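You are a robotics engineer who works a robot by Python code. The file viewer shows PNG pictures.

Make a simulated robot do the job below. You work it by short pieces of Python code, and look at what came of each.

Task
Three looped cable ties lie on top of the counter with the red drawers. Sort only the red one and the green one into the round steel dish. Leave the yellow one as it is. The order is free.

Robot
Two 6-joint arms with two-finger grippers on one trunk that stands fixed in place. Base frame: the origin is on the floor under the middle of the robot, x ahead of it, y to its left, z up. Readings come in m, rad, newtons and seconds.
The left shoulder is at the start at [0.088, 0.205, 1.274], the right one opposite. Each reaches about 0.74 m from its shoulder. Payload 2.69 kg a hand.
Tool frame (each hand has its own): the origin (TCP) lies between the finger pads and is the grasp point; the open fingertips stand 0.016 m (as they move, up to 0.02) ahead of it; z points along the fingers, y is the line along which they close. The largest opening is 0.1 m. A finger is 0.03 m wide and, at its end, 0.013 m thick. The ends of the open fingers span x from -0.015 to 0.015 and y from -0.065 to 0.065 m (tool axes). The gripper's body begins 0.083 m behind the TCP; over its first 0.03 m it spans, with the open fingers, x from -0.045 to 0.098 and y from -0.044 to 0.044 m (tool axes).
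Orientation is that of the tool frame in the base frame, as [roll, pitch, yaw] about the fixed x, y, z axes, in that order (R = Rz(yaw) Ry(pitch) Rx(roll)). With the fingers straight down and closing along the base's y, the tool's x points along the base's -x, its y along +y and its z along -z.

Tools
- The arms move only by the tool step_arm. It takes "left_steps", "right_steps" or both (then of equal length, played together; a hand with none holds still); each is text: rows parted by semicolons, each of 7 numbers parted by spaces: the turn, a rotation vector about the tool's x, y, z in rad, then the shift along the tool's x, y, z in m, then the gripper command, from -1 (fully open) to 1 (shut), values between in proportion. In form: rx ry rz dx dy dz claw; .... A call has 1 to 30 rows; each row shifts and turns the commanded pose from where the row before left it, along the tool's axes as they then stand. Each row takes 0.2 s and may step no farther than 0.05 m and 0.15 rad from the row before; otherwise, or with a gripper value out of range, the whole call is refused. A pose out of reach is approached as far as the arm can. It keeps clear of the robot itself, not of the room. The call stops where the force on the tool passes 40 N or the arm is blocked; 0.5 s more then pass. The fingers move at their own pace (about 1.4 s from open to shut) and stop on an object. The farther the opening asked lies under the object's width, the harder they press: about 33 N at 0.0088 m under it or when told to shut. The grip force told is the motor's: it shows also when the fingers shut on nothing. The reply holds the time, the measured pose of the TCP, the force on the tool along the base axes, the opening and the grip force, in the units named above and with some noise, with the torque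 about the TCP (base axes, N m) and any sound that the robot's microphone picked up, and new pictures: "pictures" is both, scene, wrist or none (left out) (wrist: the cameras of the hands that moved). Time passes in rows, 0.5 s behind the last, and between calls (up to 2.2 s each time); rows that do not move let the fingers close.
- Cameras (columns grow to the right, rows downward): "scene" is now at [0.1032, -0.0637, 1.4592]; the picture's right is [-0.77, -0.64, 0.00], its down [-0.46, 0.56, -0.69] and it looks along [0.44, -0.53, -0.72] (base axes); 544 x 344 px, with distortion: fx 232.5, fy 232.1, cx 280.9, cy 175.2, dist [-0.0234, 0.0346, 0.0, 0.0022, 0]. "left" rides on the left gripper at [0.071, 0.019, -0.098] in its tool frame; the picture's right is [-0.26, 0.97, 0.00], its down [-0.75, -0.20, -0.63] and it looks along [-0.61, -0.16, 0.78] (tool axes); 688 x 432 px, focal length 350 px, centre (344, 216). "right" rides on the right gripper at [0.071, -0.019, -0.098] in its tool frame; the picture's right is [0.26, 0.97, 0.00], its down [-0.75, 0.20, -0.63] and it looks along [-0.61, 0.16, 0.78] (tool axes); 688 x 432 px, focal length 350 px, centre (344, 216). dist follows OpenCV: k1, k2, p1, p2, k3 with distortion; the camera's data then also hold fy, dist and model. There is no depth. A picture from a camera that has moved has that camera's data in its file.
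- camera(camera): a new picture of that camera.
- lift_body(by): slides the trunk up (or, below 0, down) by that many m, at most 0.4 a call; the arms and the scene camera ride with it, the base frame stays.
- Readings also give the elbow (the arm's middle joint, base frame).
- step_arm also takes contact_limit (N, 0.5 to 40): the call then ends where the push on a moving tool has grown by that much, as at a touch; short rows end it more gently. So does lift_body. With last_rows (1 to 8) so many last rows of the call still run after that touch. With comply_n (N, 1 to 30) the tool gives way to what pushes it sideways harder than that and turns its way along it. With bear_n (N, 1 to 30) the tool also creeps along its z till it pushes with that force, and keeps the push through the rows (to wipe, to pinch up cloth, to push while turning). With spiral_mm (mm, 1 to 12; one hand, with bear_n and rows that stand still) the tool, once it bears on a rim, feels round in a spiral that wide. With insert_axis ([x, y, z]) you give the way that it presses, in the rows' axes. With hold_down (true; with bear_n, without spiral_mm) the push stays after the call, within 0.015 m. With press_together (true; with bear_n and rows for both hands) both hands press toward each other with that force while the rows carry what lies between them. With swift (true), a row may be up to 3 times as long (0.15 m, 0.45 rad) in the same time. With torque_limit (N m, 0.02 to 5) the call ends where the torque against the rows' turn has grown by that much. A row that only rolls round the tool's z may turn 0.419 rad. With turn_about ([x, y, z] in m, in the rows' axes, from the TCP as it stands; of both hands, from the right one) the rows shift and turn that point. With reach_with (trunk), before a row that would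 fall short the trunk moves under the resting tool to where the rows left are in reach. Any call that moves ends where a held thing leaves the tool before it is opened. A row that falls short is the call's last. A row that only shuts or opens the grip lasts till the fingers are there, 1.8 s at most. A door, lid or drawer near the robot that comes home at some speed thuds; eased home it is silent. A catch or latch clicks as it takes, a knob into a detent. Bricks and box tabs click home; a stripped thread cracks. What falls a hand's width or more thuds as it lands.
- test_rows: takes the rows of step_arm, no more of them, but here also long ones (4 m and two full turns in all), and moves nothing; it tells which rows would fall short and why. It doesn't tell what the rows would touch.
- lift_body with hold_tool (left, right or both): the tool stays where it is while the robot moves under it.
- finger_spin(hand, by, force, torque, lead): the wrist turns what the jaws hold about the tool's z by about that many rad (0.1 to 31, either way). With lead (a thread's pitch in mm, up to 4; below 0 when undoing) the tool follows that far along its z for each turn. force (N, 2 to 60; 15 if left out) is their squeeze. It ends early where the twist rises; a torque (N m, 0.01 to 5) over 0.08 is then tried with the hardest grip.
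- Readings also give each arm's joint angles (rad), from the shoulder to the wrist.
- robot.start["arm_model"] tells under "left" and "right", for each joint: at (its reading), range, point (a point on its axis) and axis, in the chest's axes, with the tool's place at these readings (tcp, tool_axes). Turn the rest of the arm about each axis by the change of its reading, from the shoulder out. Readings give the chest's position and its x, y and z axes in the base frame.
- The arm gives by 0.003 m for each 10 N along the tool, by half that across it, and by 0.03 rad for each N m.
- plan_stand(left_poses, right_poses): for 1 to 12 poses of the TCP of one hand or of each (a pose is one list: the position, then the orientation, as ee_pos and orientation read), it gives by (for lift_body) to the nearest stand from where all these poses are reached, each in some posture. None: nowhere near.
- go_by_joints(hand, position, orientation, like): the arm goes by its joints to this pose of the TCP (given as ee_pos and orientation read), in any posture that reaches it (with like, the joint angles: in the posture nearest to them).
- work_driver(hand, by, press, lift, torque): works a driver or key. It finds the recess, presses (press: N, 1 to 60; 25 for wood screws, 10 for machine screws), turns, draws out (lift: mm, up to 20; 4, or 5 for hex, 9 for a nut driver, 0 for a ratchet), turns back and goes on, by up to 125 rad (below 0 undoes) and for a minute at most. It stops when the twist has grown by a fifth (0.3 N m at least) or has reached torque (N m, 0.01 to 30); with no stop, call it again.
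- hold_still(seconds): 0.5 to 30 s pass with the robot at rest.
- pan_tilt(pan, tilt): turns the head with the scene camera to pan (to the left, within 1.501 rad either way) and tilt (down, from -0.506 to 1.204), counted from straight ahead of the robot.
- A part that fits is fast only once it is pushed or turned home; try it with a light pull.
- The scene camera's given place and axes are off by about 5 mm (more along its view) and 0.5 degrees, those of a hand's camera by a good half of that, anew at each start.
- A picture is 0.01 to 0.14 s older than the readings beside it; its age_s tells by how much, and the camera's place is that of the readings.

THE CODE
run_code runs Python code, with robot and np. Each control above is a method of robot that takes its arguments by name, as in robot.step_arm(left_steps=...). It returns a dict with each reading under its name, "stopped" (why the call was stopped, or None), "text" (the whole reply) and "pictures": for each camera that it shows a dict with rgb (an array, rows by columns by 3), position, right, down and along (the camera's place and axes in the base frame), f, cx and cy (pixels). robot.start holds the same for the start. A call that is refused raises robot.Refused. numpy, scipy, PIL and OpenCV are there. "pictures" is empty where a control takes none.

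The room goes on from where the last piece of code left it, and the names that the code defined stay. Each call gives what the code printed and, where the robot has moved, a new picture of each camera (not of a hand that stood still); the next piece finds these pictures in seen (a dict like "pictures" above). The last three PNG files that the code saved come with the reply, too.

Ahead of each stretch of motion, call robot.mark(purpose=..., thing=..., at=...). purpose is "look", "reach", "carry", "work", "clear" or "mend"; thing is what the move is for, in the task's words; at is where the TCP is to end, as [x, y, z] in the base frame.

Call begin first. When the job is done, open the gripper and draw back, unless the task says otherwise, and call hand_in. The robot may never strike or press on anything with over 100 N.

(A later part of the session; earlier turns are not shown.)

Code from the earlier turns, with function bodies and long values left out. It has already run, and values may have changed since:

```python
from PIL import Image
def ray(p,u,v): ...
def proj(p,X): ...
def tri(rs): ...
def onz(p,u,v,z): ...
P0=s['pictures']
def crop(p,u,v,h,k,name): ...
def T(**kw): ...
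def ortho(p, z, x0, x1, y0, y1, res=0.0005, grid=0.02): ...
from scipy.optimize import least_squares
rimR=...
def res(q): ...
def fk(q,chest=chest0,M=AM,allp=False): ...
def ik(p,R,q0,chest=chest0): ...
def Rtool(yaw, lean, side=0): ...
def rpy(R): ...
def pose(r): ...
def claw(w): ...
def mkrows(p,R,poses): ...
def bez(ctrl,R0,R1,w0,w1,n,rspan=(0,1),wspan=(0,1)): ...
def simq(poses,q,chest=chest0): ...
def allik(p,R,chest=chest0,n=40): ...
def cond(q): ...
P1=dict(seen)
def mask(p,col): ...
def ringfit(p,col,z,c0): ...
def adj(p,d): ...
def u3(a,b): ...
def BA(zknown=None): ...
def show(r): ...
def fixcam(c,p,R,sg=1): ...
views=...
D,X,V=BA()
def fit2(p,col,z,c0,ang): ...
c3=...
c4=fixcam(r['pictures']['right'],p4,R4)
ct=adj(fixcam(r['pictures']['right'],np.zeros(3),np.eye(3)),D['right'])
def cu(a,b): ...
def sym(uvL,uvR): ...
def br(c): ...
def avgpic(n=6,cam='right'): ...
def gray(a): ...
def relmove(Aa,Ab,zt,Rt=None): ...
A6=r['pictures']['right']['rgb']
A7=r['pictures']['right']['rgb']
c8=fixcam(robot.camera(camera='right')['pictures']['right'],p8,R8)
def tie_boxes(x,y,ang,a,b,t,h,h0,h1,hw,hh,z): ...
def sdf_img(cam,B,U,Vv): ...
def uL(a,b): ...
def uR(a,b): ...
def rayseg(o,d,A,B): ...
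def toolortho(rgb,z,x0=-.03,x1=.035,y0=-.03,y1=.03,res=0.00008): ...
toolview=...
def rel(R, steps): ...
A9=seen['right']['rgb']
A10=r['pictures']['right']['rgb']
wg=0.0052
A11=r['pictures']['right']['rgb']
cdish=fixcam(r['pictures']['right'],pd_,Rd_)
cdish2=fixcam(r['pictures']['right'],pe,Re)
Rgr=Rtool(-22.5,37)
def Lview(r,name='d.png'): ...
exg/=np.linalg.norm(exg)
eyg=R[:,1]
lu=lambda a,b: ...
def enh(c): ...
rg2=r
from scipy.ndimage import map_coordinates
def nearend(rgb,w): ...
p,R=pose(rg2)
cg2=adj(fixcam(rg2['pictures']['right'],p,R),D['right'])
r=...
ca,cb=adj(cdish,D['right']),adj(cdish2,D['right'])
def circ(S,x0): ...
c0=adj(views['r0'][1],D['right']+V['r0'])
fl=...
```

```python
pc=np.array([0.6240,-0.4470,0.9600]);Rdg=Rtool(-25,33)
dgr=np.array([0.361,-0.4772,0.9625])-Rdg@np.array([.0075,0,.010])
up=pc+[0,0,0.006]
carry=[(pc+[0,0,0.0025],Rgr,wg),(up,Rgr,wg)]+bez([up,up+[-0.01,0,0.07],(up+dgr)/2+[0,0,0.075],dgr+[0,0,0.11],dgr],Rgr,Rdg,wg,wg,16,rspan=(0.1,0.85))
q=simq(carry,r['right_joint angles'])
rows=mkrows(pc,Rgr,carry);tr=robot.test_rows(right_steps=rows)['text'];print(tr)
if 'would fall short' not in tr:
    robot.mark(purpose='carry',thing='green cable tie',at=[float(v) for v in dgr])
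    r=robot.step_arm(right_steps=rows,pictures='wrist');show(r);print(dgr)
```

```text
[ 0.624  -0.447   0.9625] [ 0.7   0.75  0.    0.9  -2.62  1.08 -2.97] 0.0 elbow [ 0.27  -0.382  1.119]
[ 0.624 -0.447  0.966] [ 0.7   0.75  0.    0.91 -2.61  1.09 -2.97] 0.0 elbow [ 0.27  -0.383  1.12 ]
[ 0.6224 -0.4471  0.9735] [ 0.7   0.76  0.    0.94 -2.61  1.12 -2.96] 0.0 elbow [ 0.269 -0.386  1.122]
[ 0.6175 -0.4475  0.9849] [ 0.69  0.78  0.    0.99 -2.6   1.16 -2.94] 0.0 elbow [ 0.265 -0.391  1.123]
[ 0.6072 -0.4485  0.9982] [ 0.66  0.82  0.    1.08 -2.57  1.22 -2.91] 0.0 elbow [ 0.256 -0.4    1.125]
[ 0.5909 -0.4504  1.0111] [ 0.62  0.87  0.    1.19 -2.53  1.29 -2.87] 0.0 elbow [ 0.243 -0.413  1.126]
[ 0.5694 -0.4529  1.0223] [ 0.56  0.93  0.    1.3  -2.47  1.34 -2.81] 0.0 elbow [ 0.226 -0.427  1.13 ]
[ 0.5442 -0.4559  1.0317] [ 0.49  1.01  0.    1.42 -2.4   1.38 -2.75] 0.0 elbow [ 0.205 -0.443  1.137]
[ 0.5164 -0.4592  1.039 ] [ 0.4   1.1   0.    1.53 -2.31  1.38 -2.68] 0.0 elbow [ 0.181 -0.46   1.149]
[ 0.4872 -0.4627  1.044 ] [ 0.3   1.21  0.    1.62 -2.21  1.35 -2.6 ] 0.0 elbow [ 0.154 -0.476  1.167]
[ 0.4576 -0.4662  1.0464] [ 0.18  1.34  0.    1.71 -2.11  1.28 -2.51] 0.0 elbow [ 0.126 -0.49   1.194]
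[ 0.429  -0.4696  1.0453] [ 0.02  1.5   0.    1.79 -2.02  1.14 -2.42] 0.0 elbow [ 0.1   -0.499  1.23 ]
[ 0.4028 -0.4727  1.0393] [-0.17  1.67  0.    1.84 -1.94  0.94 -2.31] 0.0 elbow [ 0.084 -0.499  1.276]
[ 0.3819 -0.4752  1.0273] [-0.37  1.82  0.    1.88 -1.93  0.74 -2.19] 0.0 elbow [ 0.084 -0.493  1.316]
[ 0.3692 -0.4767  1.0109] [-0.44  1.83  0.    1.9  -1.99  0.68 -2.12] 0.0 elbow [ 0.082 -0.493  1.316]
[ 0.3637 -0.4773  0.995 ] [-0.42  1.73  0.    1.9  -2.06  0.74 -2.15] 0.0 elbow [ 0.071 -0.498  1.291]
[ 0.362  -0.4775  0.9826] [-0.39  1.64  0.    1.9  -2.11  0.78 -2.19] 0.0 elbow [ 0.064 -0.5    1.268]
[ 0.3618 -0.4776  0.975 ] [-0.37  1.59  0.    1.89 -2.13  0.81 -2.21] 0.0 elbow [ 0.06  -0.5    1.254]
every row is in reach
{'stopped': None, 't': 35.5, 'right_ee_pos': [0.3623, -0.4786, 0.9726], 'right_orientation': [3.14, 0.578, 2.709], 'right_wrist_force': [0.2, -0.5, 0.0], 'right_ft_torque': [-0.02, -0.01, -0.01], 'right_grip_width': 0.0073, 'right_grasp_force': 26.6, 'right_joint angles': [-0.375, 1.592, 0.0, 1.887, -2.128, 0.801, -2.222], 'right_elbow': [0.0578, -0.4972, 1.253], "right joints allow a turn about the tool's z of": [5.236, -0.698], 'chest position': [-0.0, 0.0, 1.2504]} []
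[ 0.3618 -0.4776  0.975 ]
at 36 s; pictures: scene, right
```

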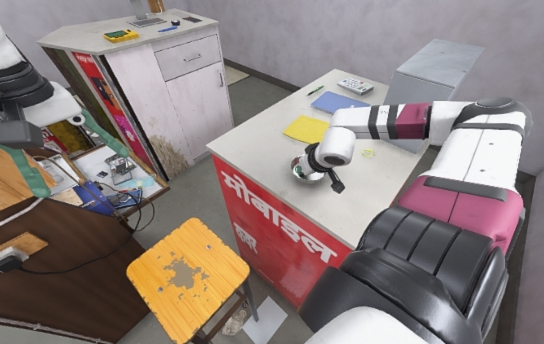

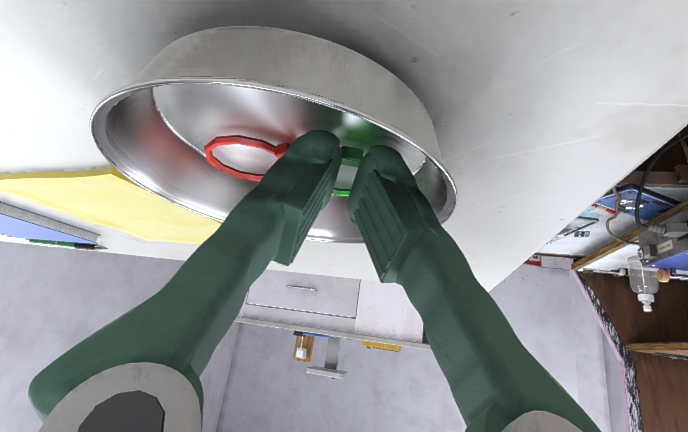

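```python
fin=np.array([0.355,-0.455,1.07]);Rf=Rtool(-42,8)
path=[(dgr,Rdg,0.0135)]+bez([dgr,dgr+[0,0,0.06],fin],Rdg,Rf,0.0135,0.1,9,rspan=(0.1,1),wspan=(0.35,0.8))
q=simq(path,r['right_joint angles']);print(cond(q))
rows=mkrows(dgr,Rdg,path);tr=robot.test_rows(right_steps=rows)['text'];print(tr)
if 'would fall short' not in tr and cond(q)>0.02:
    robot.mark(purpose='clear',thing='green cable tie',at=[float(v) for v in fin])
    r=robot.step_arm(right_steps=rows,pictures='wrist');print(r['text'])
```

```text
[ 0.3618 -0.4776  0.975 ] [-0.37  1.59  0.    1.89 -2.13  0.81 -2.21] 0.0 elbow [ 0.06  -0.5    1.254]
[ 0.3618 -0.4775  0.98  ] [-0.38  1.63  0.    1.9  -2.11  0.79 -2.2 ] 0.0 elbow [ 0.062 -0.5    1.264]
[ 0.3617 -0.4772  0.9892] [-0.39  1.68  0.    1.89 -2.05  0.78 -2.19] 0.0 elbow [ 0.068 -0.499  1.278]
[ 0.3614 -0.4763  1.0018] [-0.37  1.73  0.    1.86 -1.92  0.83 -2.22] 0.0 elbow [ 0.074 -0.498  1.291]
[ 0.3608 -0.4744  1.0166] [-0.33  1.76  0.    1.83 -1.79  0.91 -2.26] 0.0 elbow [ 0.08  -0.496  1.299]
[ 0.3598 -0.4711  1.0319] [-0.25  1.75  0.    1.79 -1.69  1.05 -2.29] 0.0 elbow [ 0.084 -0.496  1.298]
[ 0.3585 -0.4667  1.0461] [-0.14  1.71  0.    1.76 -1.65  1.22 -2.3 ] 0.0 elbow [ 0.088 -0.498  1.287]
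[ 0.3571 -0.4619  1.0577] [-0.03  1.66  0.    1.73 -1.64  1.38 -2.29] 0.0 elbow [ 0.095 -0.499  1.275]
[ 0.3558 -0.4576  1.0658] [ 0.04  1.62  0.    1.7  -1.64  1.5  -2.28] 0.0 elbow [ 0.101 -0.499  1.266]
[ 0.355 -0.455  1.07 ] [ 0.08  1.59  0.    1.69 -1.64  1.56 -2.27] 0.0 elbow [ 0.105 -0.499  1.261]
0.0415
every row is in reach
t: 38.3
left_ee_pos: [0.5227, -0.0634, 1.1994]
left_orientation: [-3.14, -0.001, -3.141]
left_wrist_force: [0.6, 1.1, 0.4]
left_ft_torque: [0.0, 0.0, -0.03]
left_grip_width: 0.1001
left_grasp_force: 0.1
left_joint angles: [1.936, -0.026, 0.0, 0.052, -2.726, 1.848, -2.69]
left_elbow: [0.3307, 0.0807, 1.3651]
right_ee_pos: [0.3556, -0.4566, 1.0681]
right_orientation: [3.138, 0.139, 2.415]
right_wrist_force: [0.1, 0.3, 0.1]
right_ft_torque: [-0.01, 0.01, -0.01]
right_grip_width: 0.1
right_grasp_force: 0.0
right_joint angles: [0.08, 1.593, 0.0, 1.684, -1.642, 1.553, -2.279]
right_elbow: [0.1033, -0.5001, 1.2596]
right joints allow a turn about the tool's z of: [5.236, -0.698]
trunk travel left (down, up): [-0.808, 0.132]
chest position: [0.0005, -0.0003, 1.2504]
chest axes: [[1.0, 0.0, -0.0004], [0.0, 1.0, 0.0002], [0.0004, -0.0002, 1.0]]
head pan, tilt: [-0.874, 0.808]
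at 38 s; pictures: scene, right
```

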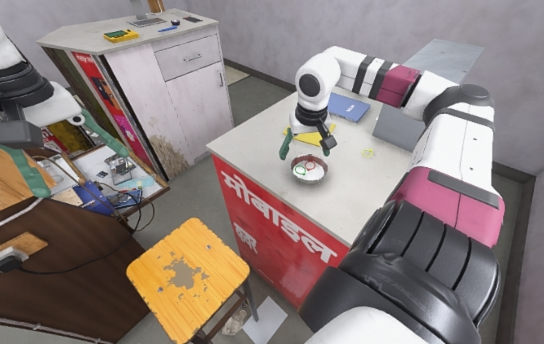

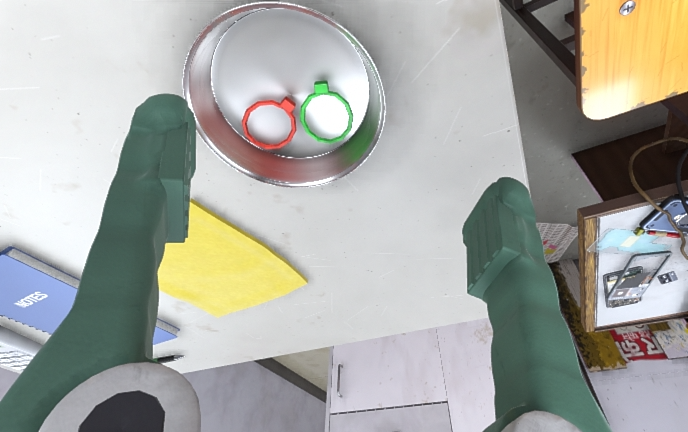

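```python
W=Image.new('RGB',(1680,840))
W.paste(crop(P0['scene'],335,150,60,7,None),(0,0));W.paste(crop(robot.camera(camera='scene')['pictures']['scene'],335,150,60,7,None),(840,0));W.save('c.png')
```

```text
at 38 s; pictures: c.png
```

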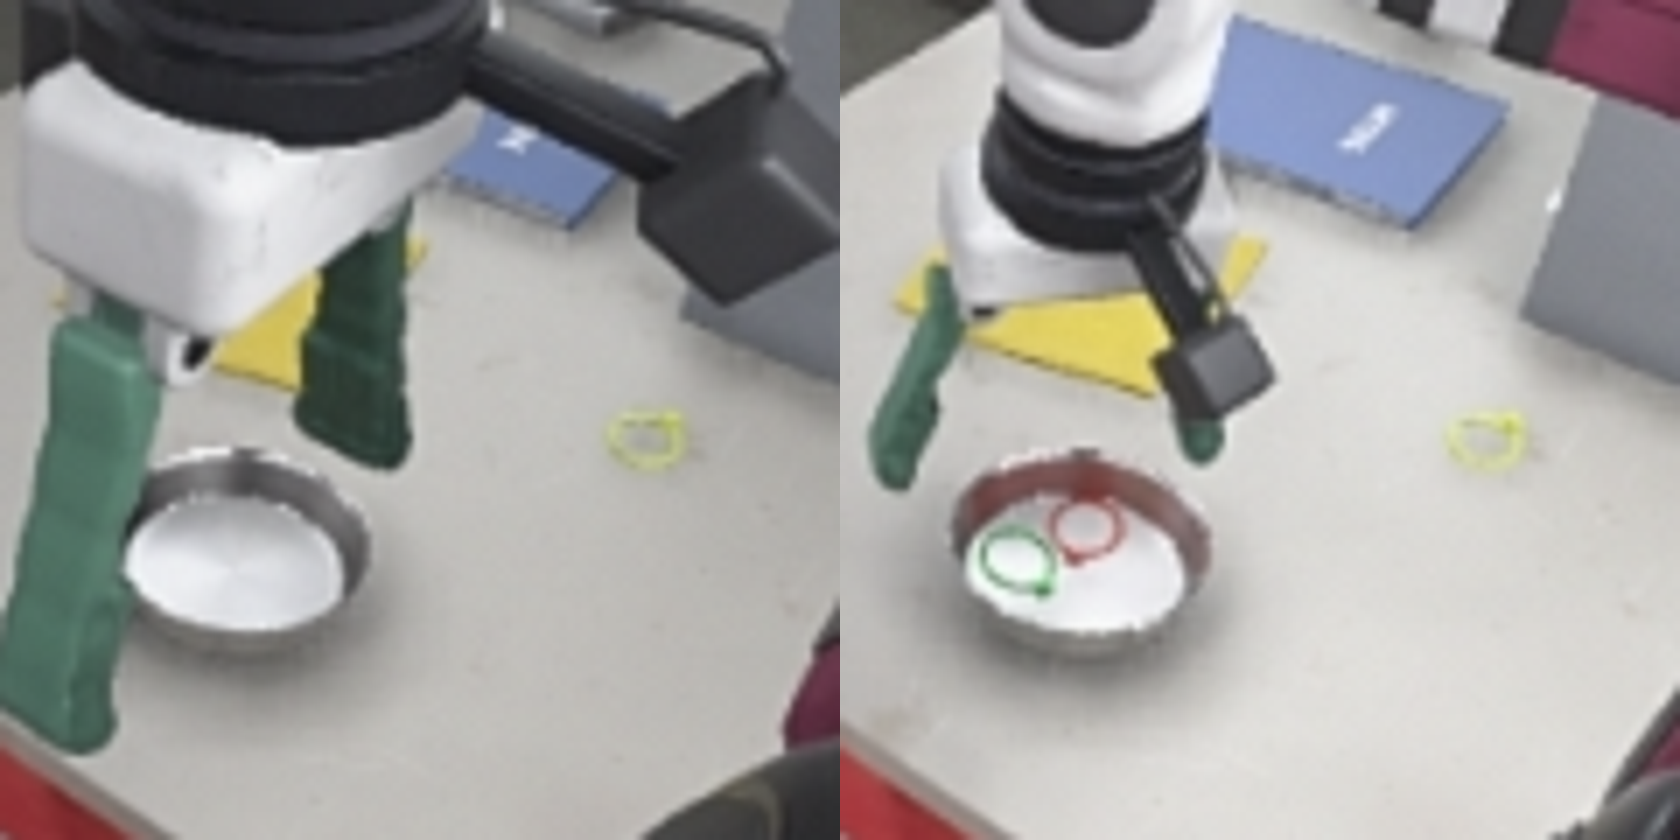

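Request:
hand_in()

```text
Handed in.
```

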